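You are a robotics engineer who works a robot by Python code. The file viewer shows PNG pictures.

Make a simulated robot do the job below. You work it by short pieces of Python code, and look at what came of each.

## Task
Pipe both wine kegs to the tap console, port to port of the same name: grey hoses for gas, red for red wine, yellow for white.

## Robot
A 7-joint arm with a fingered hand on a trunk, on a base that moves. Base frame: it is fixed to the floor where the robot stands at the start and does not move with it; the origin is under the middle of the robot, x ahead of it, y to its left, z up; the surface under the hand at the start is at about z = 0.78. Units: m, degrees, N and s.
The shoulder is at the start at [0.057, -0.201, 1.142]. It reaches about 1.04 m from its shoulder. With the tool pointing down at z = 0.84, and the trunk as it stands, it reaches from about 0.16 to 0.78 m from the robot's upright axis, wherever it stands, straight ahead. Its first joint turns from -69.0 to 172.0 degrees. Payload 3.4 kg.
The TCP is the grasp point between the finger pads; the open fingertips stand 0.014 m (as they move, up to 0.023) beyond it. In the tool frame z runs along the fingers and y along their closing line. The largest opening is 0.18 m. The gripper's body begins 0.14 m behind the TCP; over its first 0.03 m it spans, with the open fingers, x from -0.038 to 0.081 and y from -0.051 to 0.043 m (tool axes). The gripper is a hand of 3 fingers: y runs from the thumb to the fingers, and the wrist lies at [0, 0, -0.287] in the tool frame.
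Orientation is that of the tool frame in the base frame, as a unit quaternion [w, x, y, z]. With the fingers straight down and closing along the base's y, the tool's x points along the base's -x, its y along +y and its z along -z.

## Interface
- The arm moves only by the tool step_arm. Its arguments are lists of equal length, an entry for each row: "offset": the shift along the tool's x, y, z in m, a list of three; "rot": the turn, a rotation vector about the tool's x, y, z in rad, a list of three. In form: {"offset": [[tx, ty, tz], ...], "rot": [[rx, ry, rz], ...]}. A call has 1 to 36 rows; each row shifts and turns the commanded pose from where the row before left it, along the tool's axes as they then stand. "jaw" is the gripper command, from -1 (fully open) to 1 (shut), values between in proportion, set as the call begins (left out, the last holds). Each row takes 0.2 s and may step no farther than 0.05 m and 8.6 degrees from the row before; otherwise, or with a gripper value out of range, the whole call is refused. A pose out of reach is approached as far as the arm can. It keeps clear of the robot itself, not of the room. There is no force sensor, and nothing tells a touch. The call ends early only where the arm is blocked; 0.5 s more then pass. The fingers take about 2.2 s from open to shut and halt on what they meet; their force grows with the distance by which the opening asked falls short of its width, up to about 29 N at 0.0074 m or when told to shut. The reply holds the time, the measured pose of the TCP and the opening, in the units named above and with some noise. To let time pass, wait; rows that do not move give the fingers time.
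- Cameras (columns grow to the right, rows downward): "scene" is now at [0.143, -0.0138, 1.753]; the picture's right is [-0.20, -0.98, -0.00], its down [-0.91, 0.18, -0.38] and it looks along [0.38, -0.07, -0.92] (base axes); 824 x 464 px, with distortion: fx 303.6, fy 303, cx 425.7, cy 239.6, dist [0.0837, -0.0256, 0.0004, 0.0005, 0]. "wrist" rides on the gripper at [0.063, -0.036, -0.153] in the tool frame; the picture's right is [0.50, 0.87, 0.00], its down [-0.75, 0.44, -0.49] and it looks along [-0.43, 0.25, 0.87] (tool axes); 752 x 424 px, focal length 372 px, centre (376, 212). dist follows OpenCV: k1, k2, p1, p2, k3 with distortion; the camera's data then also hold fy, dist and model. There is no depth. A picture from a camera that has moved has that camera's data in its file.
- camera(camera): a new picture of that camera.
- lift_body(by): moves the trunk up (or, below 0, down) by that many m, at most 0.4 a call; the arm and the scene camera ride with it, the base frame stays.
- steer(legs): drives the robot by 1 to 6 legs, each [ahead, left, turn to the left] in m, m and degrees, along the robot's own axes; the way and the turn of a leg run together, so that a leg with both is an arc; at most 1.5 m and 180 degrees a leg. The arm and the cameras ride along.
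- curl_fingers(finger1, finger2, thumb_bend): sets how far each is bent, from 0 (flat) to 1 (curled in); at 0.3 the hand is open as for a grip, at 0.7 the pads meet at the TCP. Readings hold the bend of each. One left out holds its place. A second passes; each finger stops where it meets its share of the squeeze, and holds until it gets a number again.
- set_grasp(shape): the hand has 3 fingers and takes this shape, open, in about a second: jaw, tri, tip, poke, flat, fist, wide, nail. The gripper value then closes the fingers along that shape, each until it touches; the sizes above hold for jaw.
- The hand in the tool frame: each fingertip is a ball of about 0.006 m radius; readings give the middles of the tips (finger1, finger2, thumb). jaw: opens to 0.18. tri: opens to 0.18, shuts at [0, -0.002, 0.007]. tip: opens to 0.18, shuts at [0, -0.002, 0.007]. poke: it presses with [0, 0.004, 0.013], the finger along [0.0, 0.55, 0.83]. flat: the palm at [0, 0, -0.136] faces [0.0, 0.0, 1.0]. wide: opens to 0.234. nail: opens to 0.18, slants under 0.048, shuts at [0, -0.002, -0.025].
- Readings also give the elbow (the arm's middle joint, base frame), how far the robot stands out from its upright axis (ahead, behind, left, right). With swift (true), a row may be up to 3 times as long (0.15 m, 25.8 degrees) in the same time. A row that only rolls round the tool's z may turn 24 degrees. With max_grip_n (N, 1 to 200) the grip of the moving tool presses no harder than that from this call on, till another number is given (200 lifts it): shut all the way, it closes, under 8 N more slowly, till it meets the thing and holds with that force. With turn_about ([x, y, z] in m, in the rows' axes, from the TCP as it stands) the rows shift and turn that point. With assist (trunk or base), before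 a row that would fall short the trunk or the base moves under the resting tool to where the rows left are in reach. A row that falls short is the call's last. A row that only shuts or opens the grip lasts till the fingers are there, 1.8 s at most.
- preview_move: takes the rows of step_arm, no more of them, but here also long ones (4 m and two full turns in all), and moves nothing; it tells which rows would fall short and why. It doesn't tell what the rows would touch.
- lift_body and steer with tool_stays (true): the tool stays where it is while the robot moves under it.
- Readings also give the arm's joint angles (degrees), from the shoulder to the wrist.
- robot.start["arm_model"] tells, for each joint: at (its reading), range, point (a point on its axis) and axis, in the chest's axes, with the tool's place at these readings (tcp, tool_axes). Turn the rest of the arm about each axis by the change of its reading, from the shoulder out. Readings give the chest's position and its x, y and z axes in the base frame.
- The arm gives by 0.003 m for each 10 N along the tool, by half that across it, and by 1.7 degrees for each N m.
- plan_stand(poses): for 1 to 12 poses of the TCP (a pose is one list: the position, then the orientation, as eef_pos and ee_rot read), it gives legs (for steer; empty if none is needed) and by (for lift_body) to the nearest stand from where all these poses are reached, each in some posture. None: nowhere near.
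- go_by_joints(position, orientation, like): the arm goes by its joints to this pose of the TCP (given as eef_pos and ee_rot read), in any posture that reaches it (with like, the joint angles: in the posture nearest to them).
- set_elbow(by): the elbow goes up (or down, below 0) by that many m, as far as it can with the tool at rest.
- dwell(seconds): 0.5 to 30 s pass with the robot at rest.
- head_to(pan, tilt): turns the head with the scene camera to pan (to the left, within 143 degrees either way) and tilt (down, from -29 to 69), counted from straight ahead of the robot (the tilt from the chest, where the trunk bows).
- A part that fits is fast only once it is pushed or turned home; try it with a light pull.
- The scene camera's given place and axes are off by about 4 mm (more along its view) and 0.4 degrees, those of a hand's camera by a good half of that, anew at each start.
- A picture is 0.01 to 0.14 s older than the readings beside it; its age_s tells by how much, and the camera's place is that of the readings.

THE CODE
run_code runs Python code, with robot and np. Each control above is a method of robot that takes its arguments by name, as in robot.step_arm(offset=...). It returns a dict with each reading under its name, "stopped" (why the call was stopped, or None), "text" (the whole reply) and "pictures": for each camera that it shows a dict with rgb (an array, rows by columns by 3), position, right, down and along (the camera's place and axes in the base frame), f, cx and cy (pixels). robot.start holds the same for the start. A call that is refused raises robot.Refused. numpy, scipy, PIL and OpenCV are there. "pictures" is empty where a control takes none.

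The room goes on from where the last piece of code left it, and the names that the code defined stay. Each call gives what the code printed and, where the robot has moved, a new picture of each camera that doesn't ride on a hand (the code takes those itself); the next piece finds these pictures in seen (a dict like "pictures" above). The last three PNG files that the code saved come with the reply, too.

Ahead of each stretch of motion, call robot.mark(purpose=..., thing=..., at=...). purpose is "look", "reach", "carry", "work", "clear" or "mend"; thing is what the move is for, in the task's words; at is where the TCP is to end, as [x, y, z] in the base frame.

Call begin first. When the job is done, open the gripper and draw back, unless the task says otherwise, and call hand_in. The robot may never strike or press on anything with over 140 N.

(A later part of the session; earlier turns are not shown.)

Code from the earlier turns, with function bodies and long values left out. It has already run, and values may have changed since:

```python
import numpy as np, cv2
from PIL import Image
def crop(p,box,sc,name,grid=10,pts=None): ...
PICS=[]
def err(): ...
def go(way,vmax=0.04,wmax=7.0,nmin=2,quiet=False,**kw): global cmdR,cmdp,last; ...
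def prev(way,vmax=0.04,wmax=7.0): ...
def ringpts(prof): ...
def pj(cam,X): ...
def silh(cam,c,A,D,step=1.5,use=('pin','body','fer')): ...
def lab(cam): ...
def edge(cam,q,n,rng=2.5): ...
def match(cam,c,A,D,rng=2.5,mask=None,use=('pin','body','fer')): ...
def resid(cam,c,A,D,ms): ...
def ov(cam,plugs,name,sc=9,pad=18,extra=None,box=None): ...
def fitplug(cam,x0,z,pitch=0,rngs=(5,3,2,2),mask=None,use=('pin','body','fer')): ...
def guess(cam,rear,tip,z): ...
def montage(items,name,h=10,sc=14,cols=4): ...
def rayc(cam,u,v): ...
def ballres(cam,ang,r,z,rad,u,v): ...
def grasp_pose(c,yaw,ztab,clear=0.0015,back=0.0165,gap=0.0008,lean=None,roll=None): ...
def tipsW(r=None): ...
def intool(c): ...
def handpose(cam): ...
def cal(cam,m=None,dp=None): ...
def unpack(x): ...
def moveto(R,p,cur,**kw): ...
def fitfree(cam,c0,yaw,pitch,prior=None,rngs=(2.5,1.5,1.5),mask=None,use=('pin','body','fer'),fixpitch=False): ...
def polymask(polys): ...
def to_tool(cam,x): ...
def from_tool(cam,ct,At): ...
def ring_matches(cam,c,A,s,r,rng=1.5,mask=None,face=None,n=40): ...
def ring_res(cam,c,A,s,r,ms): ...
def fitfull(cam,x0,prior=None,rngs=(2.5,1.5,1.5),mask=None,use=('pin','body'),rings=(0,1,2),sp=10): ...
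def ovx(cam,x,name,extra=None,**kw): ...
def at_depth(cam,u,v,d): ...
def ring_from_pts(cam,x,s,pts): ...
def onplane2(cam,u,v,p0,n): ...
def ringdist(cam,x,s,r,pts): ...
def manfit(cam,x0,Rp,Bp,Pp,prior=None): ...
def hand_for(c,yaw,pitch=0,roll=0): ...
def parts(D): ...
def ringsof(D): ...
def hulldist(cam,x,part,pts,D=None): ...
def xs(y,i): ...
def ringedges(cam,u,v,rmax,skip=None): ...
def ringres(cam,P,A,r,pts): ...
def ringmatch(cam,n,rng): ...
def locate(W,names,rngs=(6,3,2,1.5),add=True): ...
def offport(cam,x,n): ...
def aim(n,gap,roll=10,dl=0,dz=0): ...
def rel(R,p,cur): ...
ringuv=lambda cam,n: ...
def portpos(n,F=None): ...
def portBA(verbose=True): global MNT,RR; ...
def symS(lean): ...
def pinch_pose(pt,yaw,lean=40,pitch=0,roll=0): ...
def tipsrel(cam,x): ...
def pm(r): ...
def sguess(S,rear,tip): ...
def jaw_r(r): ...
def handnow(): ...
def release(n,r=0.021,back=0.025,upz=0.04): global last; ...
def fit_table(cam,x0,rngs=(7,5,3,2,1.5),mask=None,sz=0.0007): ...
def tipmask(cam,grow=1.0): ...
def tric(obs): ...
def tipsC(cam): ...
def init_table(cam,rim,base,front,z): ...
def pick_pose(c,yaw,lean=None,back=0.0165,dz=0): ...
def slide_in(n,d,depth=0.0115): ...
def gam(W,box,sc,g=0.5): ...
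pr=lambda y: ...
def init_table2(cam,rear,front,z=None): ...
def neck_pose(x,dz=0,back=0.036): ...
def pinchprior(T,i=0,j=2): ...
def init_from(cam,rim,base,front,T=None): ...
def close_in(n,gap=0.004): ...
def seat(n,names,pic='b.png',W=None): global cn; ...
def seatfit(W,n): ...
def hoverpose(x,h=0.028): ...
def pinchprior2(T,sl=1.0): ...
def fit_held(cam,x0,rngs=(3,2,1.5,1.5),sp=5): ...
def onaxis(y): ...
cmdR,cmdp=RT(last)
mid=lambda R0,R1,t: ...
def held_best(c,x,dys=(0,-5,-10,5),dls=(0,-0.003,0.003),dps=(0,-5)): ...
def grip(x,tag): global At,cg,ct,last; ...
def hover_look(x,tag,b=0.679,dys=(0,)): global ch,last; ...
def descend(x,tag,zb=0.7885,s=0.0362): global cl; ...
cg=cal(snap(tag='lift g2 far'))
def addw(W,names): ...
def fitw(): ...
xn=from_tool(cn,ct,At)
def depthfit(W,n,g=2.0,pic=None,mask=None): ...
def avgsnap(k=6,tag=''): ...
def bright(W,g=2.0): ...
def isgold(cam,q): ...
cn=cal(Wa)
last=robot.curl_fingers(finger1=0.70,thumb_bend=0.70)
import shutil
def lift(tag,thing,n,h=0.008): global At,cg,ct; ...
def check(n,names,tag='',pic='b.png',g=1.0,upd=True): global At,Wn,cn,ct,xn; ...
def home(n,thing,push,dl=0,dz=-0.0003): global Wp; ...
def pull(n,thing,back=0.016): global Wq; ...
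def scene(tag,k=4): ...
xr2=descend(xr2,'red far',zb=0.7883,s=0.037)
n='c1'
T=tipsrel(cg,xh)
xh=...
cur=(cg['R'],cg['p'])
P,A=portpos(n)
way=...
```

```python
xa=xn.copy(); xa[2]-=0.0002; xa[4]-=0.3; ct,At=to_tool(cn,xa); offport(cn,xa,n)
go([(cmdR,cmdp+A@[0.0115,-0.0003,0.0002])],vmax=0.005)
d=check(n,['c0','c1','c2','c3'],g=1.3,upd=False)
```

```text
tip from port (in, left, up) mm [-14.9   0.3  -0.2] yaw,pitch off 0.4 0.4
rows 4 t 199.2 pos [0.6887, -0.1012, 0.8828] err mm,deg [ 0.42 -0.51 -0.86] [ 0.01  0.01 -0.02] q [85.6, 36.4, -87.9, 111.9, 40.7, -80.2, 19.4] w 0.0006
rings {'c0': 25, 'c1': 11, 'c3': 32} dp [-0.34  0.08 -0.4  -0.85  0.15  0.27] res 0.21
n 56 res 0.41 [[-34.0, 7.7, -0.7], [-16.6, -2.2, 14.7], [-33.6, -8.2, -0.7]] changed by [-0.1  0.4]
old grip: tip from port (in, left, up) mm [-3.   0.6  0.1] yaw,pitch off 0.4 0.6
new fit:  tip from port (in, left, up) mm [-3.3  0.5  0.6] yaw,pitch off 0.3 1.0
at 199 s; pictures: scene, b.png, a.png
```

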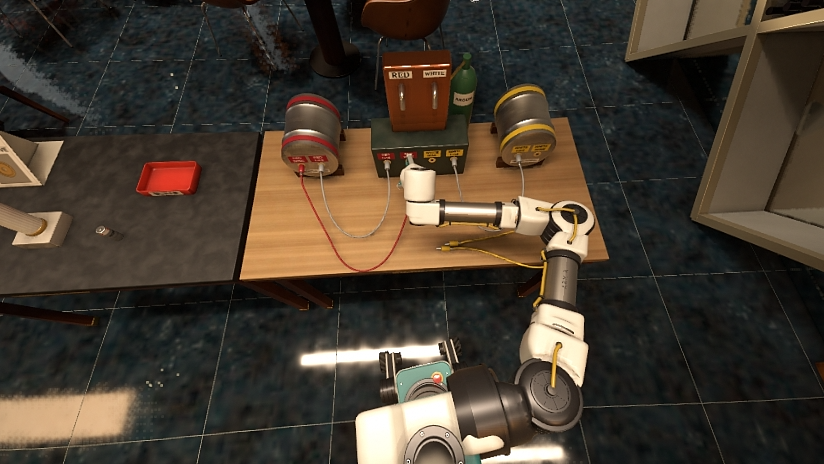

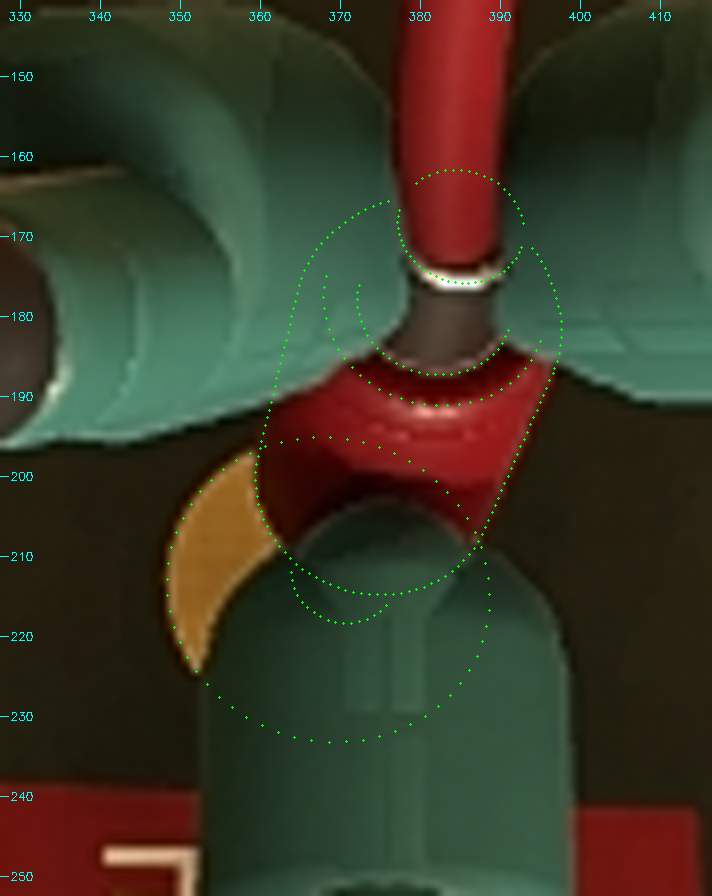

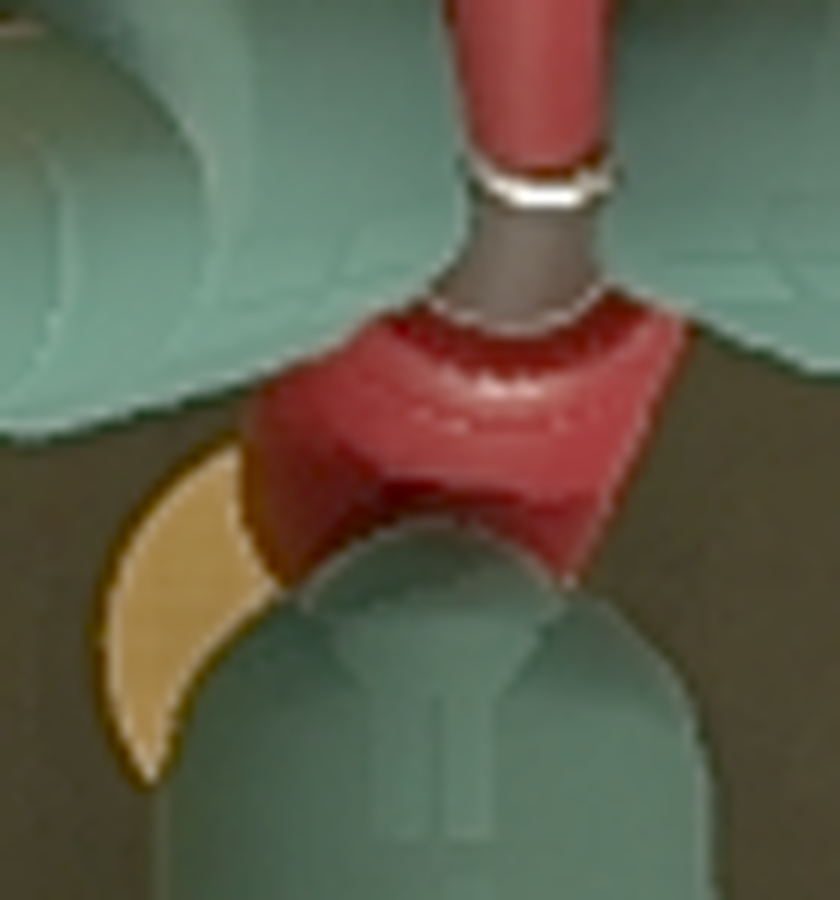

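```python
d=np.array([-0.0031,0.0005,0.0001])
slide_in(n,d,depth=0.013); print(last['bend'],last['fingertips'],err()[0]@A)
d=check(n,['c0','c1','c2','c3'],g=1.3,upd=False); print((cn['p']-P)@A*1000)
```

```text
rows 7 t 200.9 pos [0.7017, -0.1039, 0.8822] err mm,deg [-2.42 -0.27 -1.34] [0.05 0.26 0.03] q [86.6, 35.8, -88.6, 109.2, 41.8, -78.3, 18.1] w 0.0007
[0.68, 0.64, 0.7] [[0.0069, 0.0084, 0.0093], [-0.0185, 0.0099, 0.0069], [-0.0001, -0.005, 0.0079]] [-2.3578 -0.6274 -1.3427]
rings {'c0': 20, 'c1': 10, 'c3': 29} dp [ 0.5   0.31  0.57 -0.32 -0.01  0.  ] res 0.23
n 50 res 0.39 [[-34.1, 7.2, -0.9], [-16.7, -2.0, 15.4], [-33.5, -7.9, -0.2]] changed by [ 0.1 -0.6]
old grip: tip from port (in, left, up) mm [11.4  0.3  0.1] yaw,pitch off 0.5 0.4
new fit:  tip from port (in, left, up) mm [10.9  0.1 -0.7] yaw,pitch off 0.6 -0.2
[-44.2049  -4.4979   6.869 ]
at 201 s; pictures: scene, b.png, a.png
```

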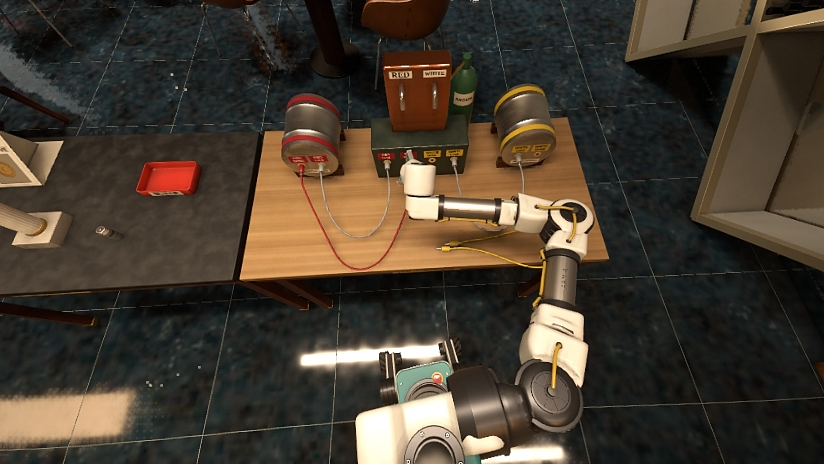

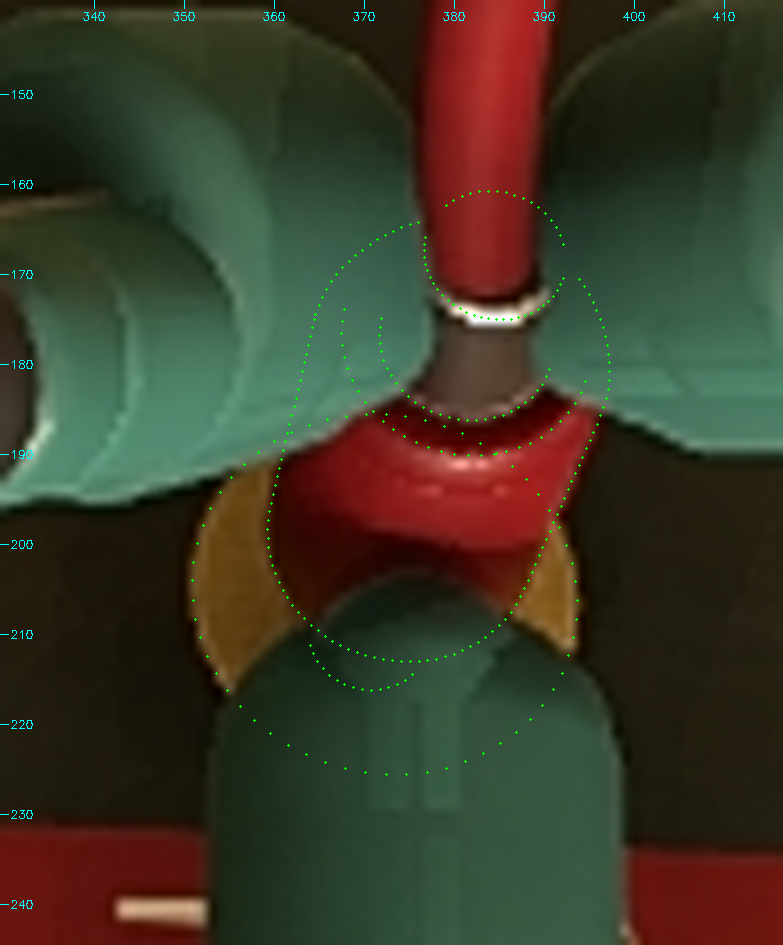

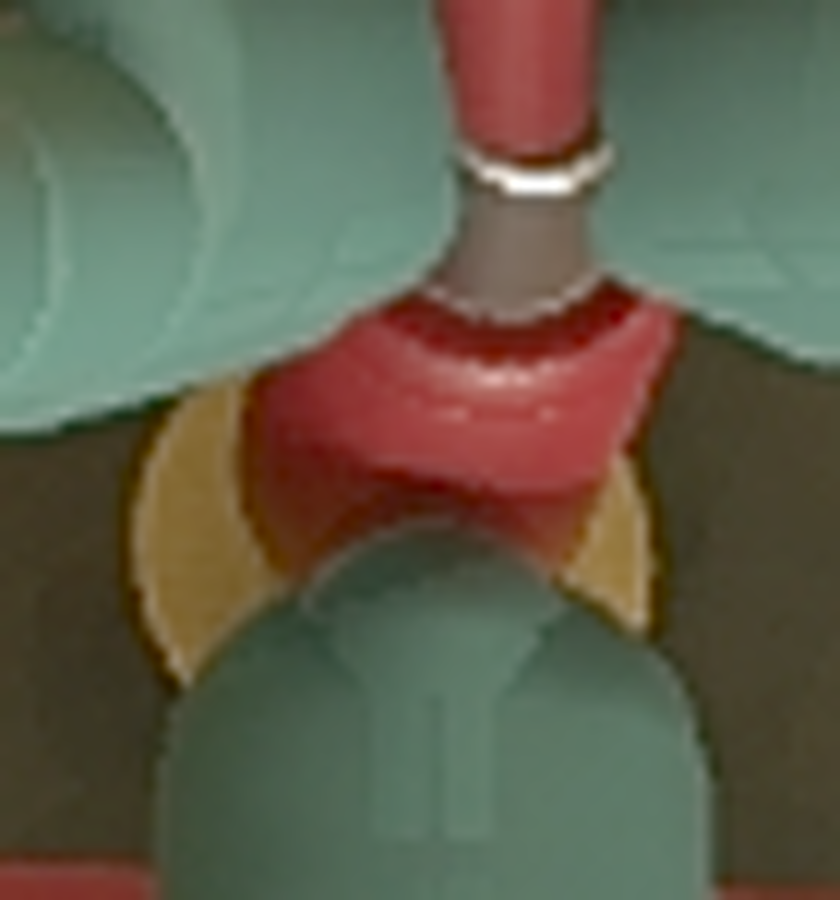

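```python
home(n,'red hose plug in the console RED WINE port',0.0145,dz=0.0)
Image.fromarray(gam(Wp,(340,145,410,225),11,0.55)).save('a.png')
```

```text
rows 7 t 202.8 pos [0.7117, -0.1033, 0.8835] err mm,deg [-6.77  2.45 -0.04] [0.06 0.49 0.18] q [86.7, 35.1, -88.3, 106.8, 42.6, -77.3, 16.8] w 0.0031
TCP [-34.6  -2.9   7.5] lag [-7.1  1.4 -0. ] [0.68, 0.64, 0.7] [[0.0106, 0.0052, 0.0074], [-0.0185, 0.0099, 0.0069], [-0.0004, -0.0109, 0.0091]]
rings {'c1': 17} dp [-0.17 -0.3  -0.16 -0.    0.01 -0.02] res 0.19
c1 home c1 [(np.float64(13.3), np.float64(2.2), np.float64(0.7), 81, np.float64(0.47)), (np.float64(13.6), np.float64(2.3), np.float64(1.1), 78, np.float64(0.54)), (np.float64(13.7), np.float64(2.3), np.float64(1.2), 77, np.float64(0.66))]
at 203 s; pictures: scene, b.png, a.png
```

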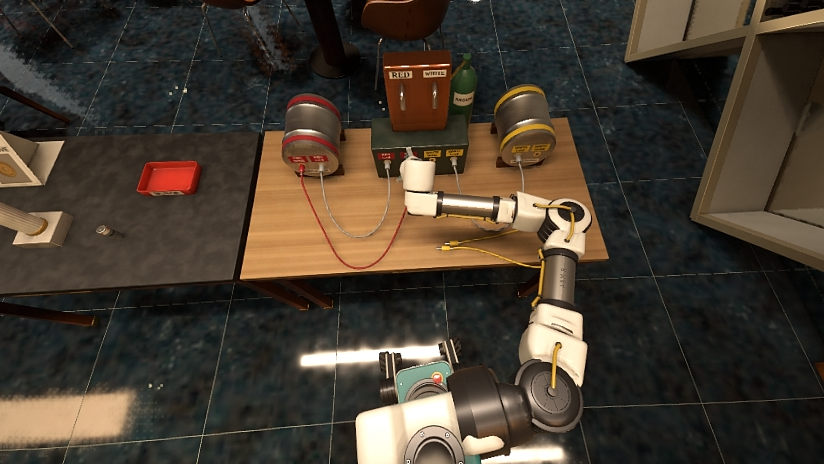

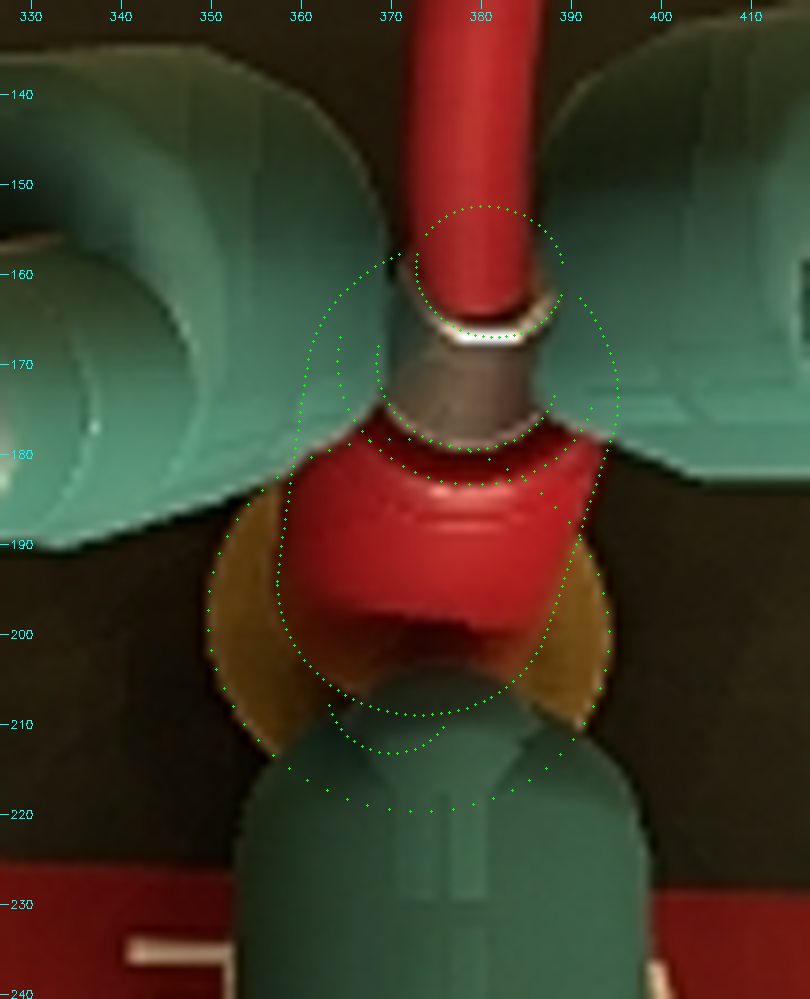

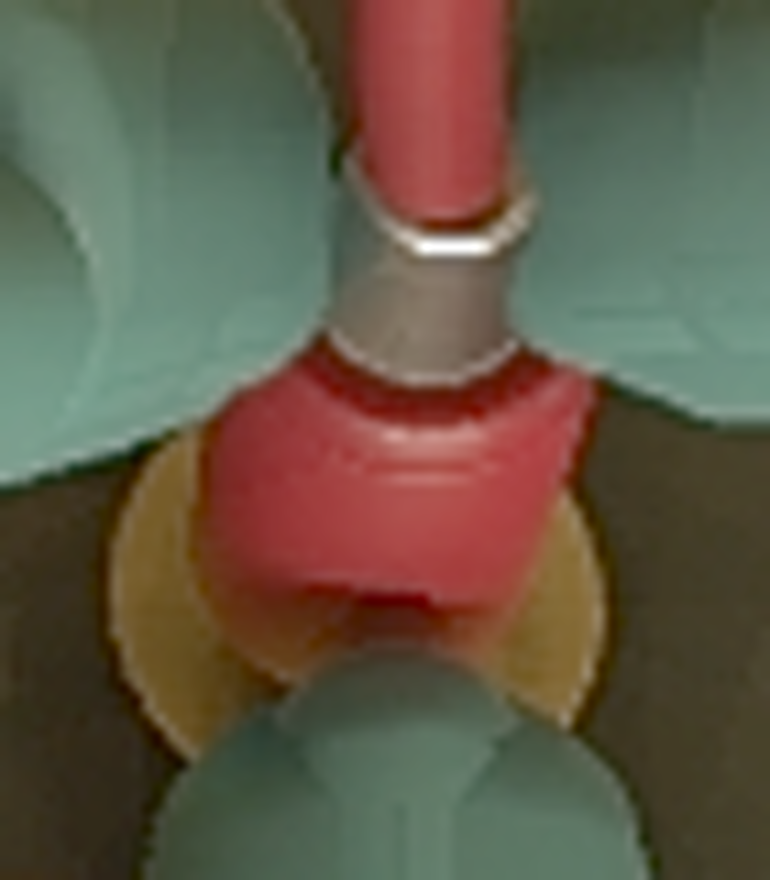

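```python
Wn['dp']=Wp['dp']
home(n,'red hose plug in the console RED WINE port',0.0015,dl=0.003,dz=0.0003)
Image.fromarray(gam(Wp,(340,145,410,225),11,0.55)).save('a.png')
```

```text
rows 3 t 204.1 pos [0.7163, -0.1023, 0.8811] err mm,deg [-4.09  0.71 -2.74] [ 0.02  0.4  -0.1 ] q [86.8, 34.5, -88.3, 105.9, 42.5, -77.2, 16.6] w 0.0043
TCP [-30.2  -1.3   5.1] lag [-4.2  0.1 -2.7] [0.68, 0.64, 0.69] [[0.0092, 0.0042, 0.0069], [-0.0185, 0.0099, 0.0069], [0.0, -0.013, 0.0102]]
rings {'c1': 17} dp [ 0.45 -0.05  1.1  -0.   -0.04 -0.01] res 0.27
c1 home c1 [(np.float64(17.4), np.float64(1.1), np.float64(-0.1), 81, np.float64(0.51)), (np.float64(17.7), np.float64(1.0), np.float64(0.1), 81, np.float64(0.54)), (np.float64(17.6), np.float64(1.6), np.float64(3.5), 60, np.float64(0.42))]
at 204 s; pictures: scene, b.png, a.png
```

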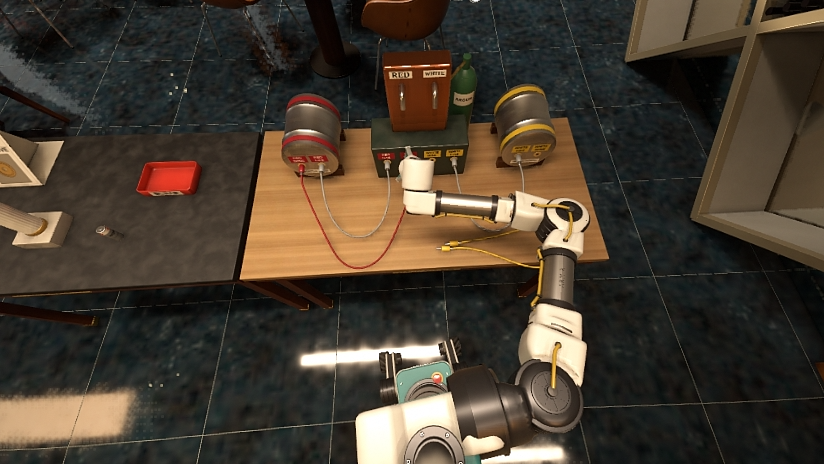

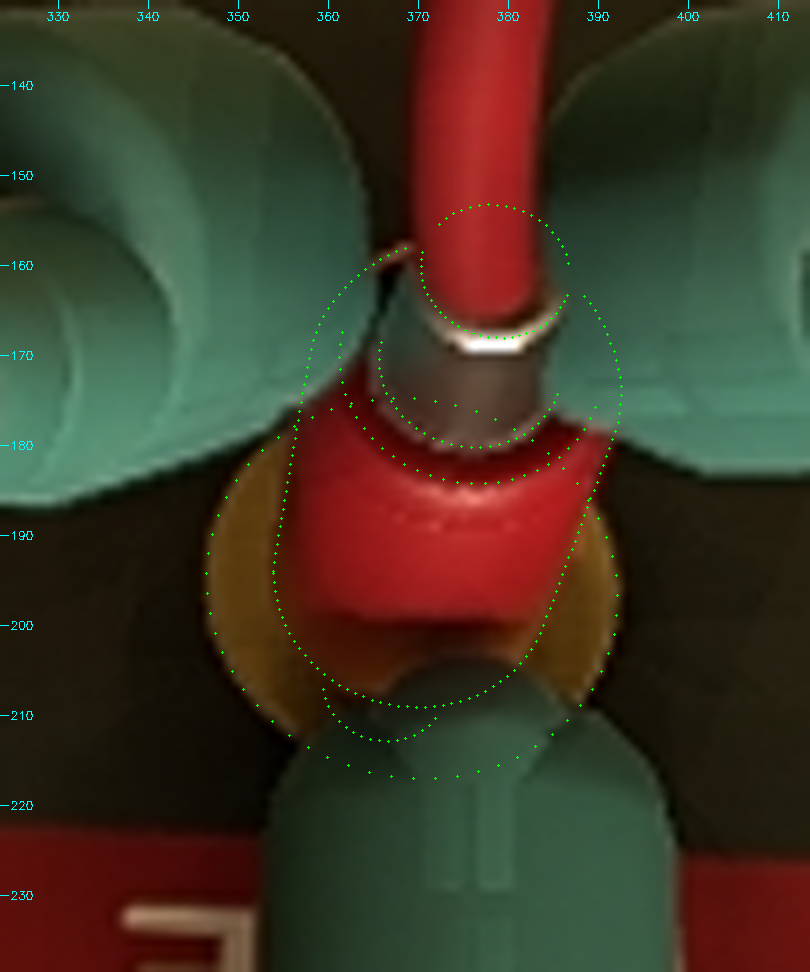

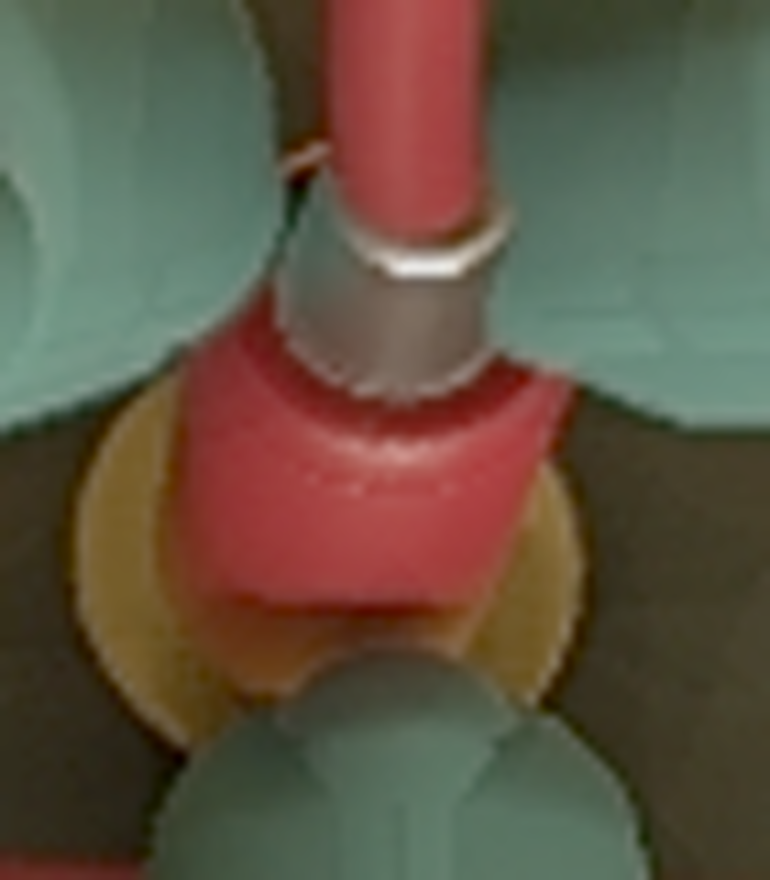

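```python
pull(n,'red hose plug in the console RED WINE port',0.0165)
```

```text
rows 6 t 205.9 pos [0.7057, -0.1011, 0.884] err mm,deg [ 1.63 -0.52  0.16] [-0.05 -0.2  -0.04] q [86.3, 35.4, -88.2, 108.8, 41.3, -78.6, 18.1] w 0.0004
TCP [-40.9  -1.6   8. ] lag [ 1.7 -0.3  0.2] [0.69, 0.64, 0.7] [[0.0086, 0.0023, 0.0072], [-0.0185, 0.0099, 0.0069], [-0.0001, -0.0094, 0.0081]]
rings {'c1': 14} dp [-0.09 -0.01 -0.49  0.    0.02 -0.01] res 0.17
c1 pull c1 [(np.float64(18.8), np.float64(0.4), np.float64(0.3), 80, np.float64(0.57)), (np.float64(18.9), np.float64(0.3), np.float64(0.3), 79, np.float64(0.58)), (np.float64(18.1), np.float64(-0.6), np.float64(2.7), 57, np.float64(0.49))]
at 206 s; pictures: scene, b.png, a.png
```

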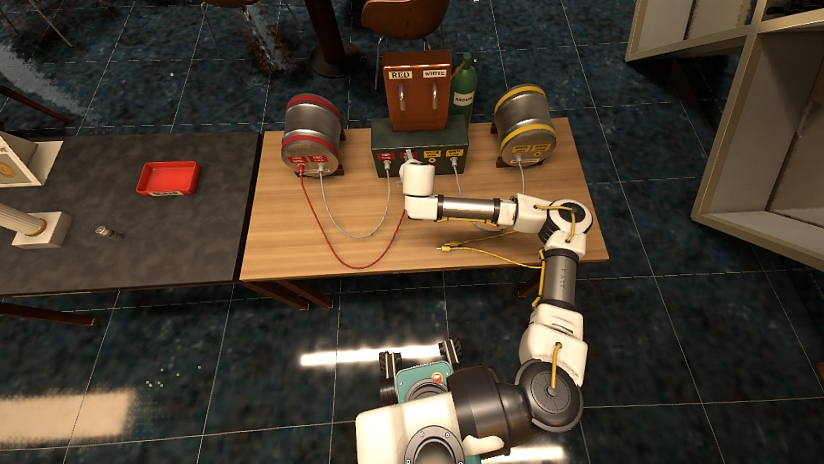

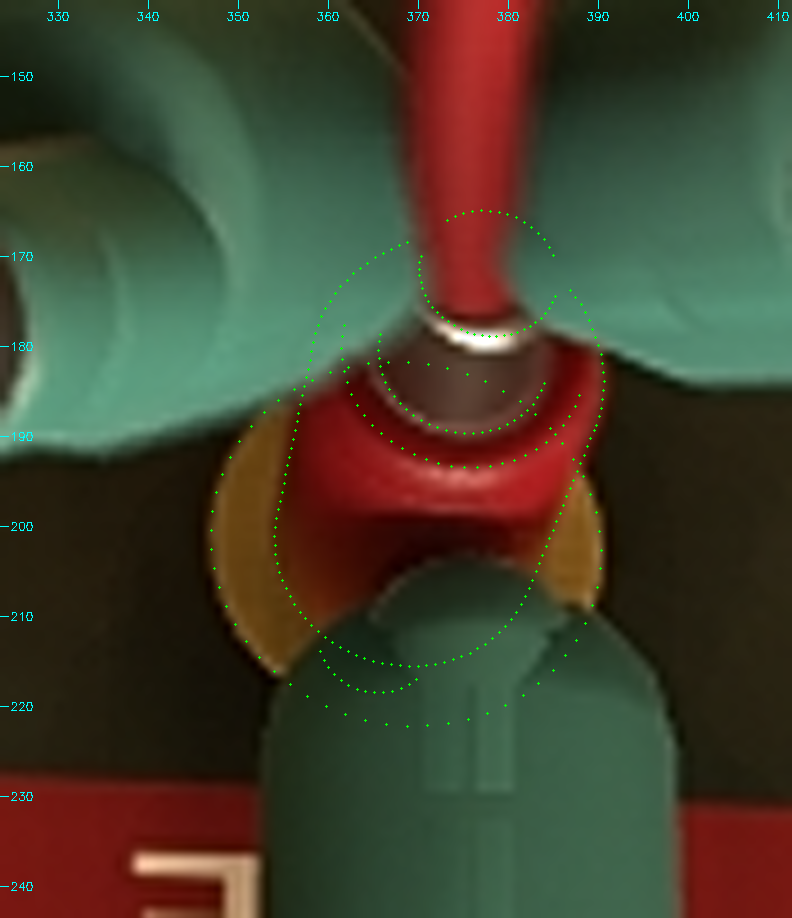

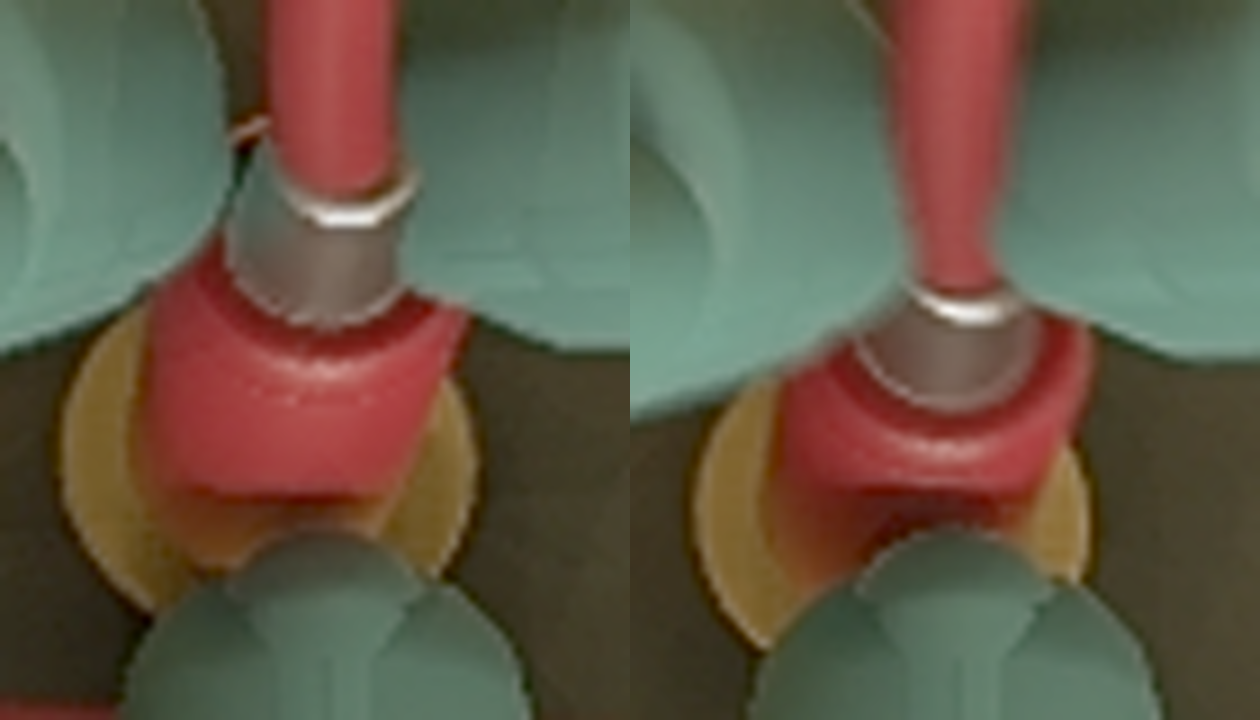

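```python
release(n,r=0.0205,back=0.035,upz=0.045)
W=avgsnap(3,'c1 released'); locate(W,['c0','c1','c2','c3'],add=False); depthfit(W,n,1.3,pic='b.png')
S=scene('after c1'); crop(S,(428,230,478,260),24,'a.png',grid=5); crop(S,(360,140,600,280),6,'c.png',grid=20)
```

```text
None 207.6 (array([-1.1489, -1.2517, -0.4427]), array([ 0.0083,  0.0117, -0.0175])) [[0.018, 0.0106, 0.0062], [-0.0185, 0.0099, 0.0069], [0.0009, -0.0203, 0.008]]
rings {'c0': 14, 'c1': 18, 'c2': 15, 'c3': 21} dp [ 0.68 -0.02 -1.07 -0.45  0.06  0.32] res 0.21
rings {'c1': 20} dp [-0.19  0.01 -0.72  0.01  0.06 -0.  ] res 0.22
c1 released c1 [(np.float64(16.5), np.float64(-1.3), np.float64(0.1), 124, np.float64(0.5)), (np.float64(16.7), np.float64(-1.4), np.float64(0.4), 124, np.float64(0.54)), (np.float64(16.7), np.float64(-1.3), np.float64(0.6), 123, np.float64(0.56))]
at 208 s; pictures: scene, b.png, a.png, c.png
```

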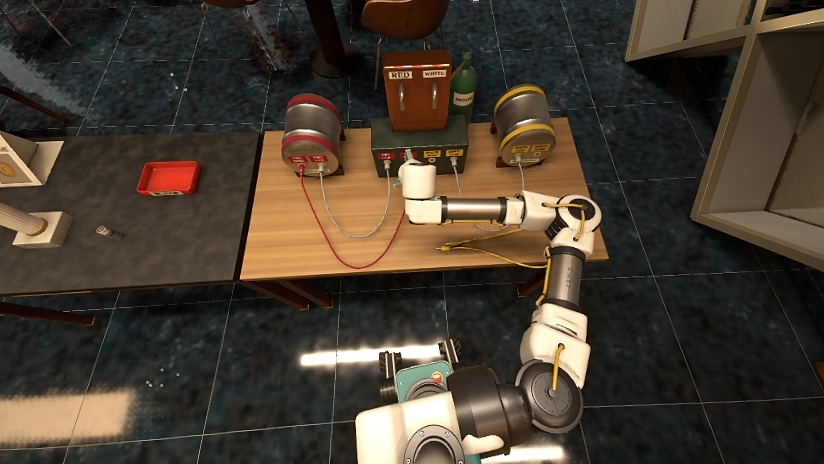

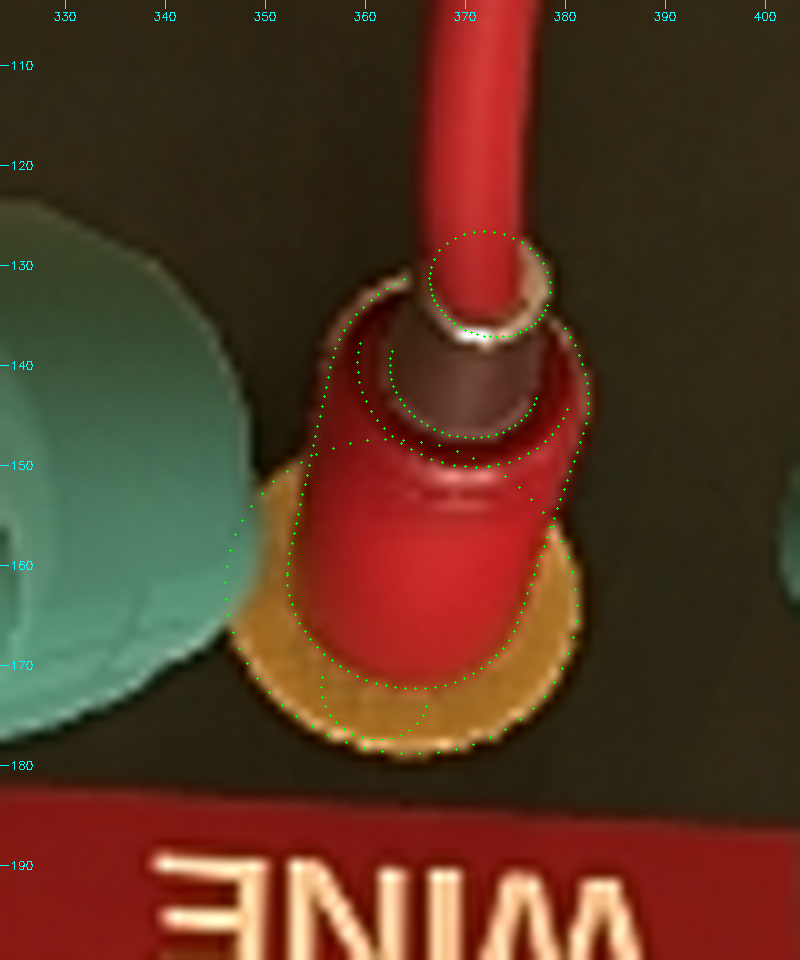

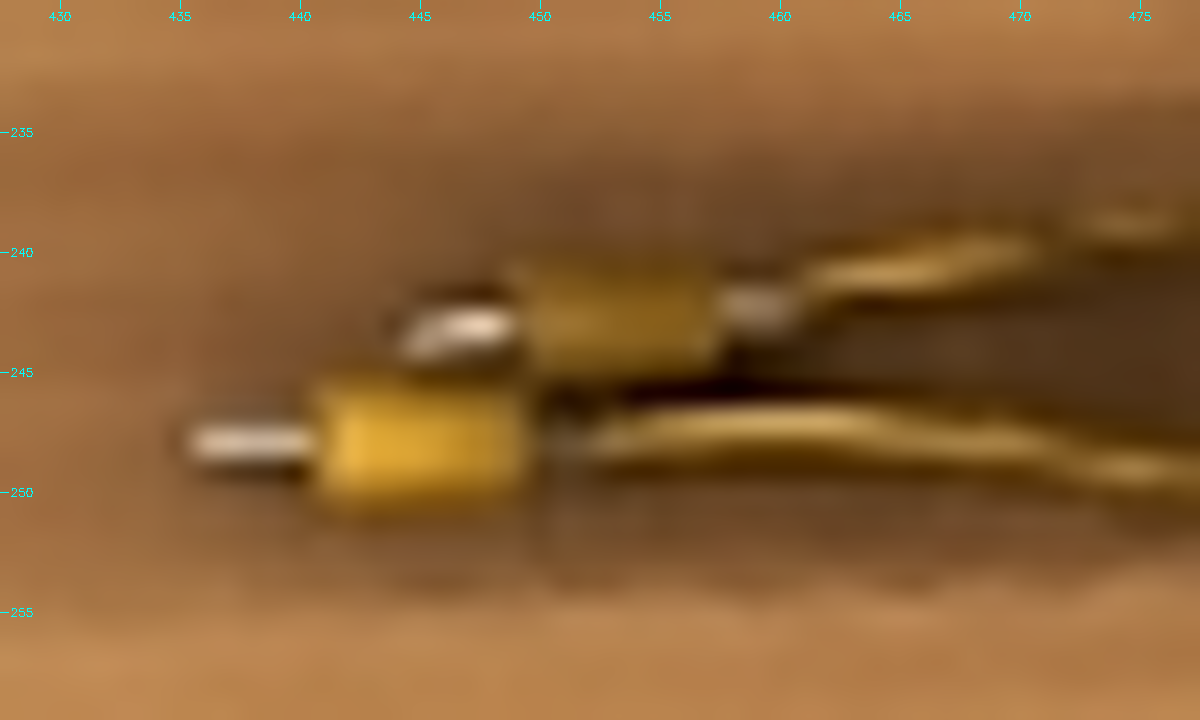

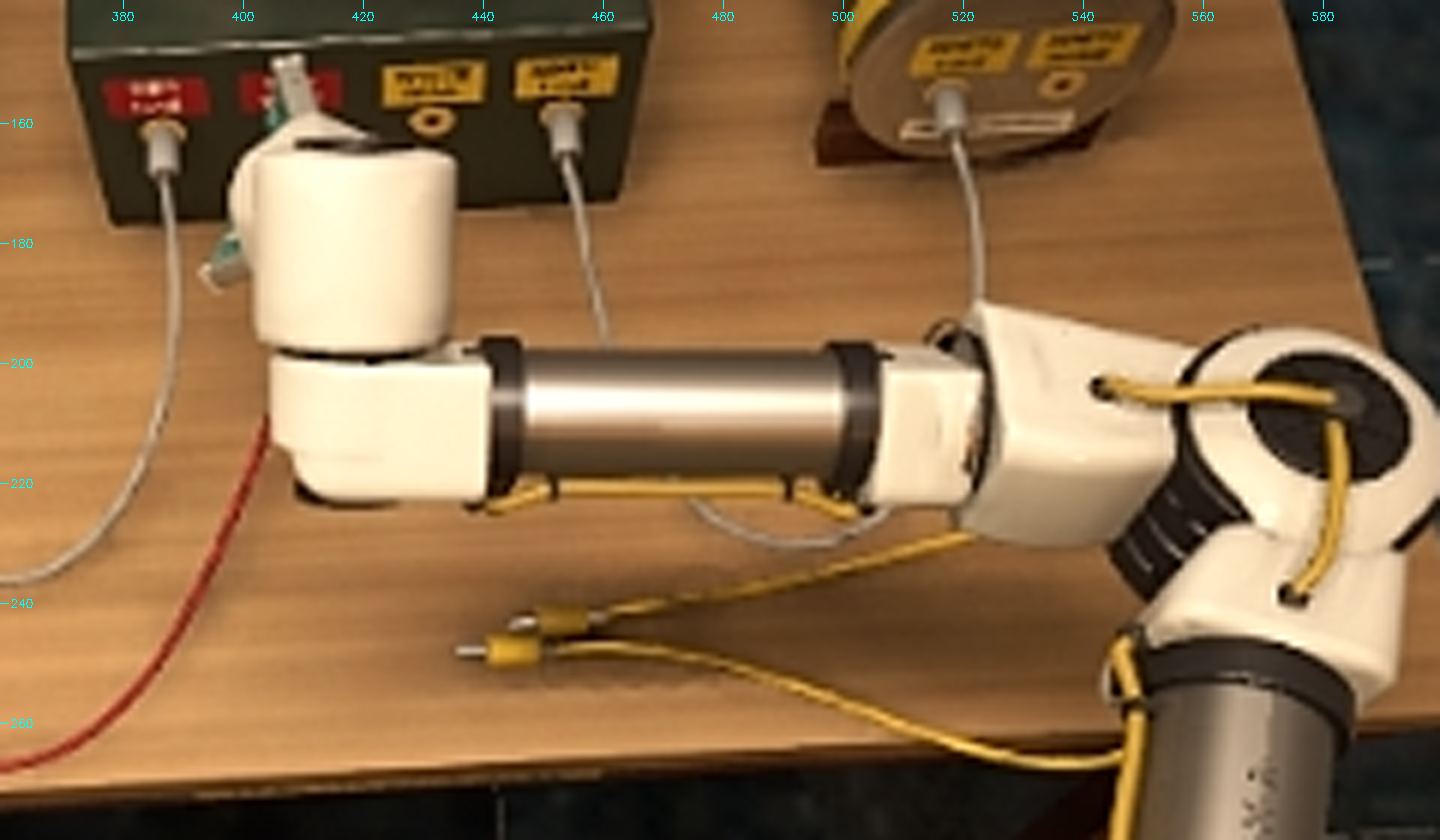

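```python
import os; print(os.cpu_count())
for m in ('numba','mujoco'):
    try: __import__(m); print(m,'there')
    except Exception as e: print(m,'no')
sc=[(i,p['tag']) for i,p in enumerate(PICS) if p['cam']=='scene']; print(sc)
Sw=[p for p in PICS if p['tag']=='after w0'][-1]; Sr=[p for p in PICS if p['tag']=='r1' and p['cam']=='scene'][-1]
crop(Sw,(290,150,620,290),4,'a.png',grid=10); crop(Sr,(340,180,660,310),4,'b.png',grid=10); crop(PICS[3],(340,150,700,330),4,'c.png',grid=20)
```

```text
2
numba no
mujoco there
[(3, ''), (17, ''), (50, ''), (53, 'r1'), (72, 'after k0'), (73, 'stand 2'), (95, 'after w0'), (96, 'after w0'), (97, 'after w0'), (98, 'after w0'), (109, 'after c3'), (110, 'after c3'), (111, 'after c3'), (112, 'after c3'), (124, 'after c1'), (125, 'after c1'), (126, 'after c1'), (127, 'after c1')]
at 208 s; pictures: a.png, b.png, c.png
```

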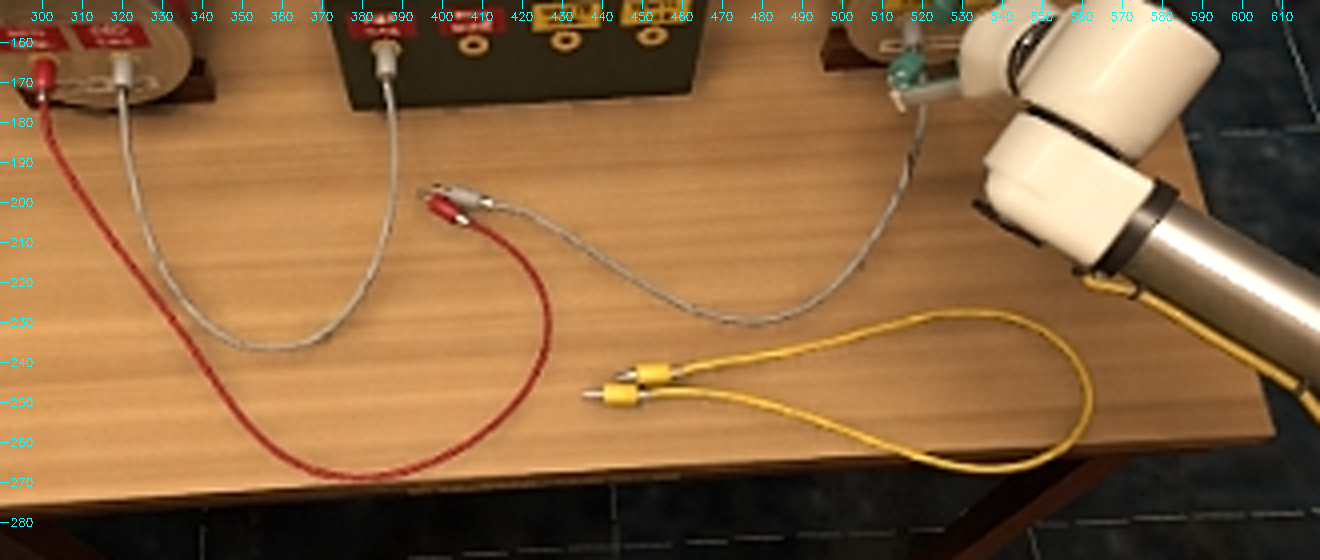

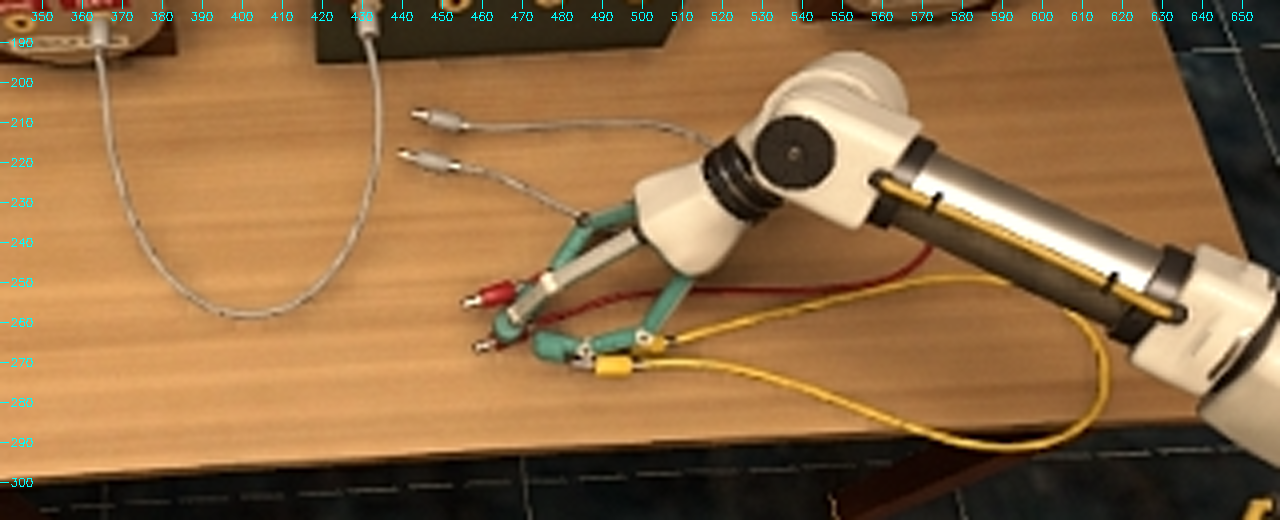

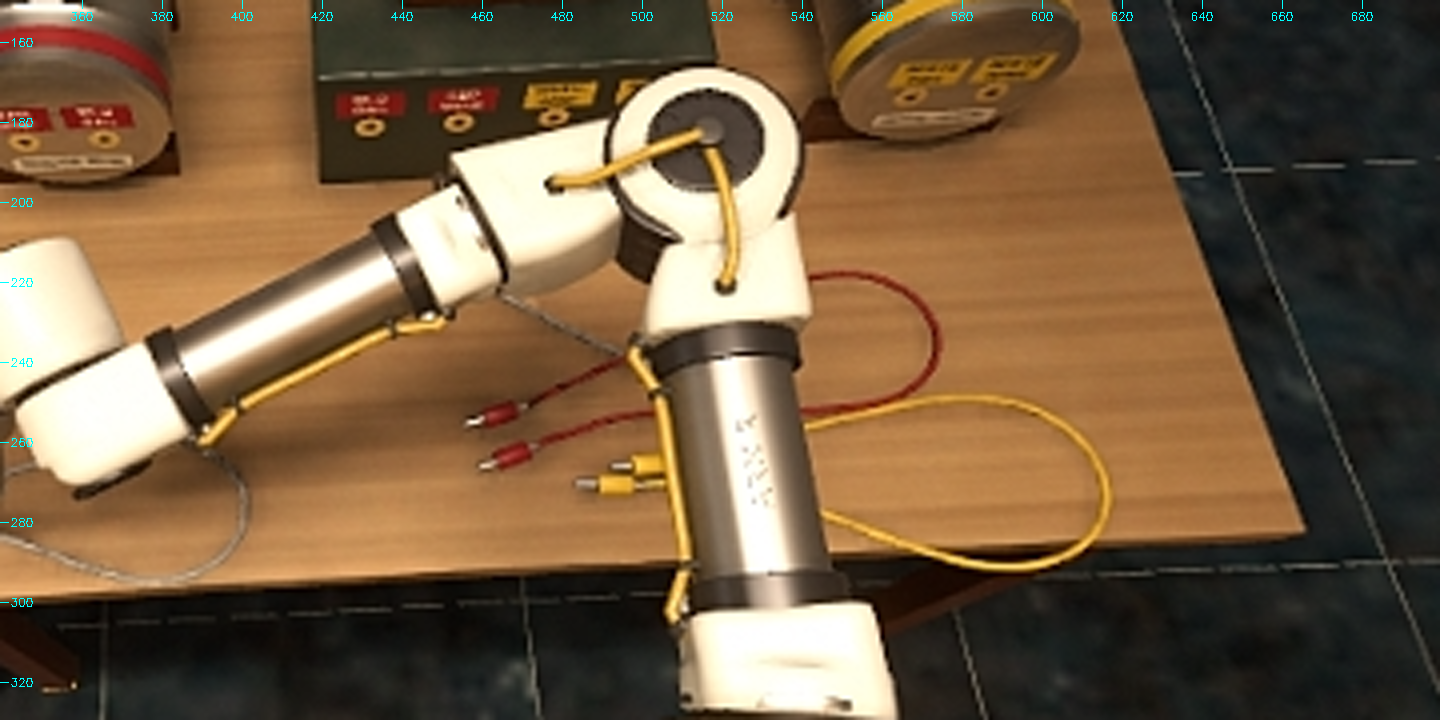

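```python
xy1=sguess(S,(457.5,242.6),(443.8,243.4)); xy2=sguess(S,(449.5,248),(435.5,248)); print(xy1,xy2)
Rh,ph=hoverpose(xy1)
way=[(mid(cmdR,Rh,0.4),np.array([0.585,-0.145,0.925])),(mid(cmdR,Rh,0.85),np.array([0.485,-0.21,0.875])),(Rh,ph)]
print(prev(way))
robot.mark(purpose='reach',thing='yellow hose, first plug',at=neck_pose(xy1)[1].tolist())
go(way)
xy1=hover_look(xy1,'y far',b=0.684,dys=(0,-5,5))
Image.fromarray(cv2.resize(ch['rgb'],None,fx=2,fy=2,interpolation=cv2.INTER_CUBIC)).save('b.png')
```

```text
[ 0.4495 -0.1877  0.789  82.0459  0.    ] [ 0.4375 -0.1565  0.789  78.458   0.    ]
('every row is in reach\nfingertips at the last pose, as now bent (base frame): [[0.426, -0.225, 0.814], [0.447, -0.204, 0.834], [0.462, -0.229, 0.814]]', 14)
rows 14 t 210.9 pos [0.4443, -0.223, 0.8262] err mm,deg [-0.23 -0.08 -1.14] [ 0.29 -0.21 -0.07] q [80.7, 79.5, -82.8, 125.2, 110.4, -53.7, -107.0] w 0.0281
[ 0.4521 -0.1876  0.7889 82.5893 -0.2633] 94 0.5 [[-37.6, 13.0, 28.0], [-16.3, 2.3, 46.0], [-35.9, -5.8, 27.9]] [[0.0109, 0.005, 0.0066], [-0.0185, 0.0099, 0.0069], [0.0004, -0.0106, 0.0079]]
at 212 s; pictures: scene, a.png, b.png
```

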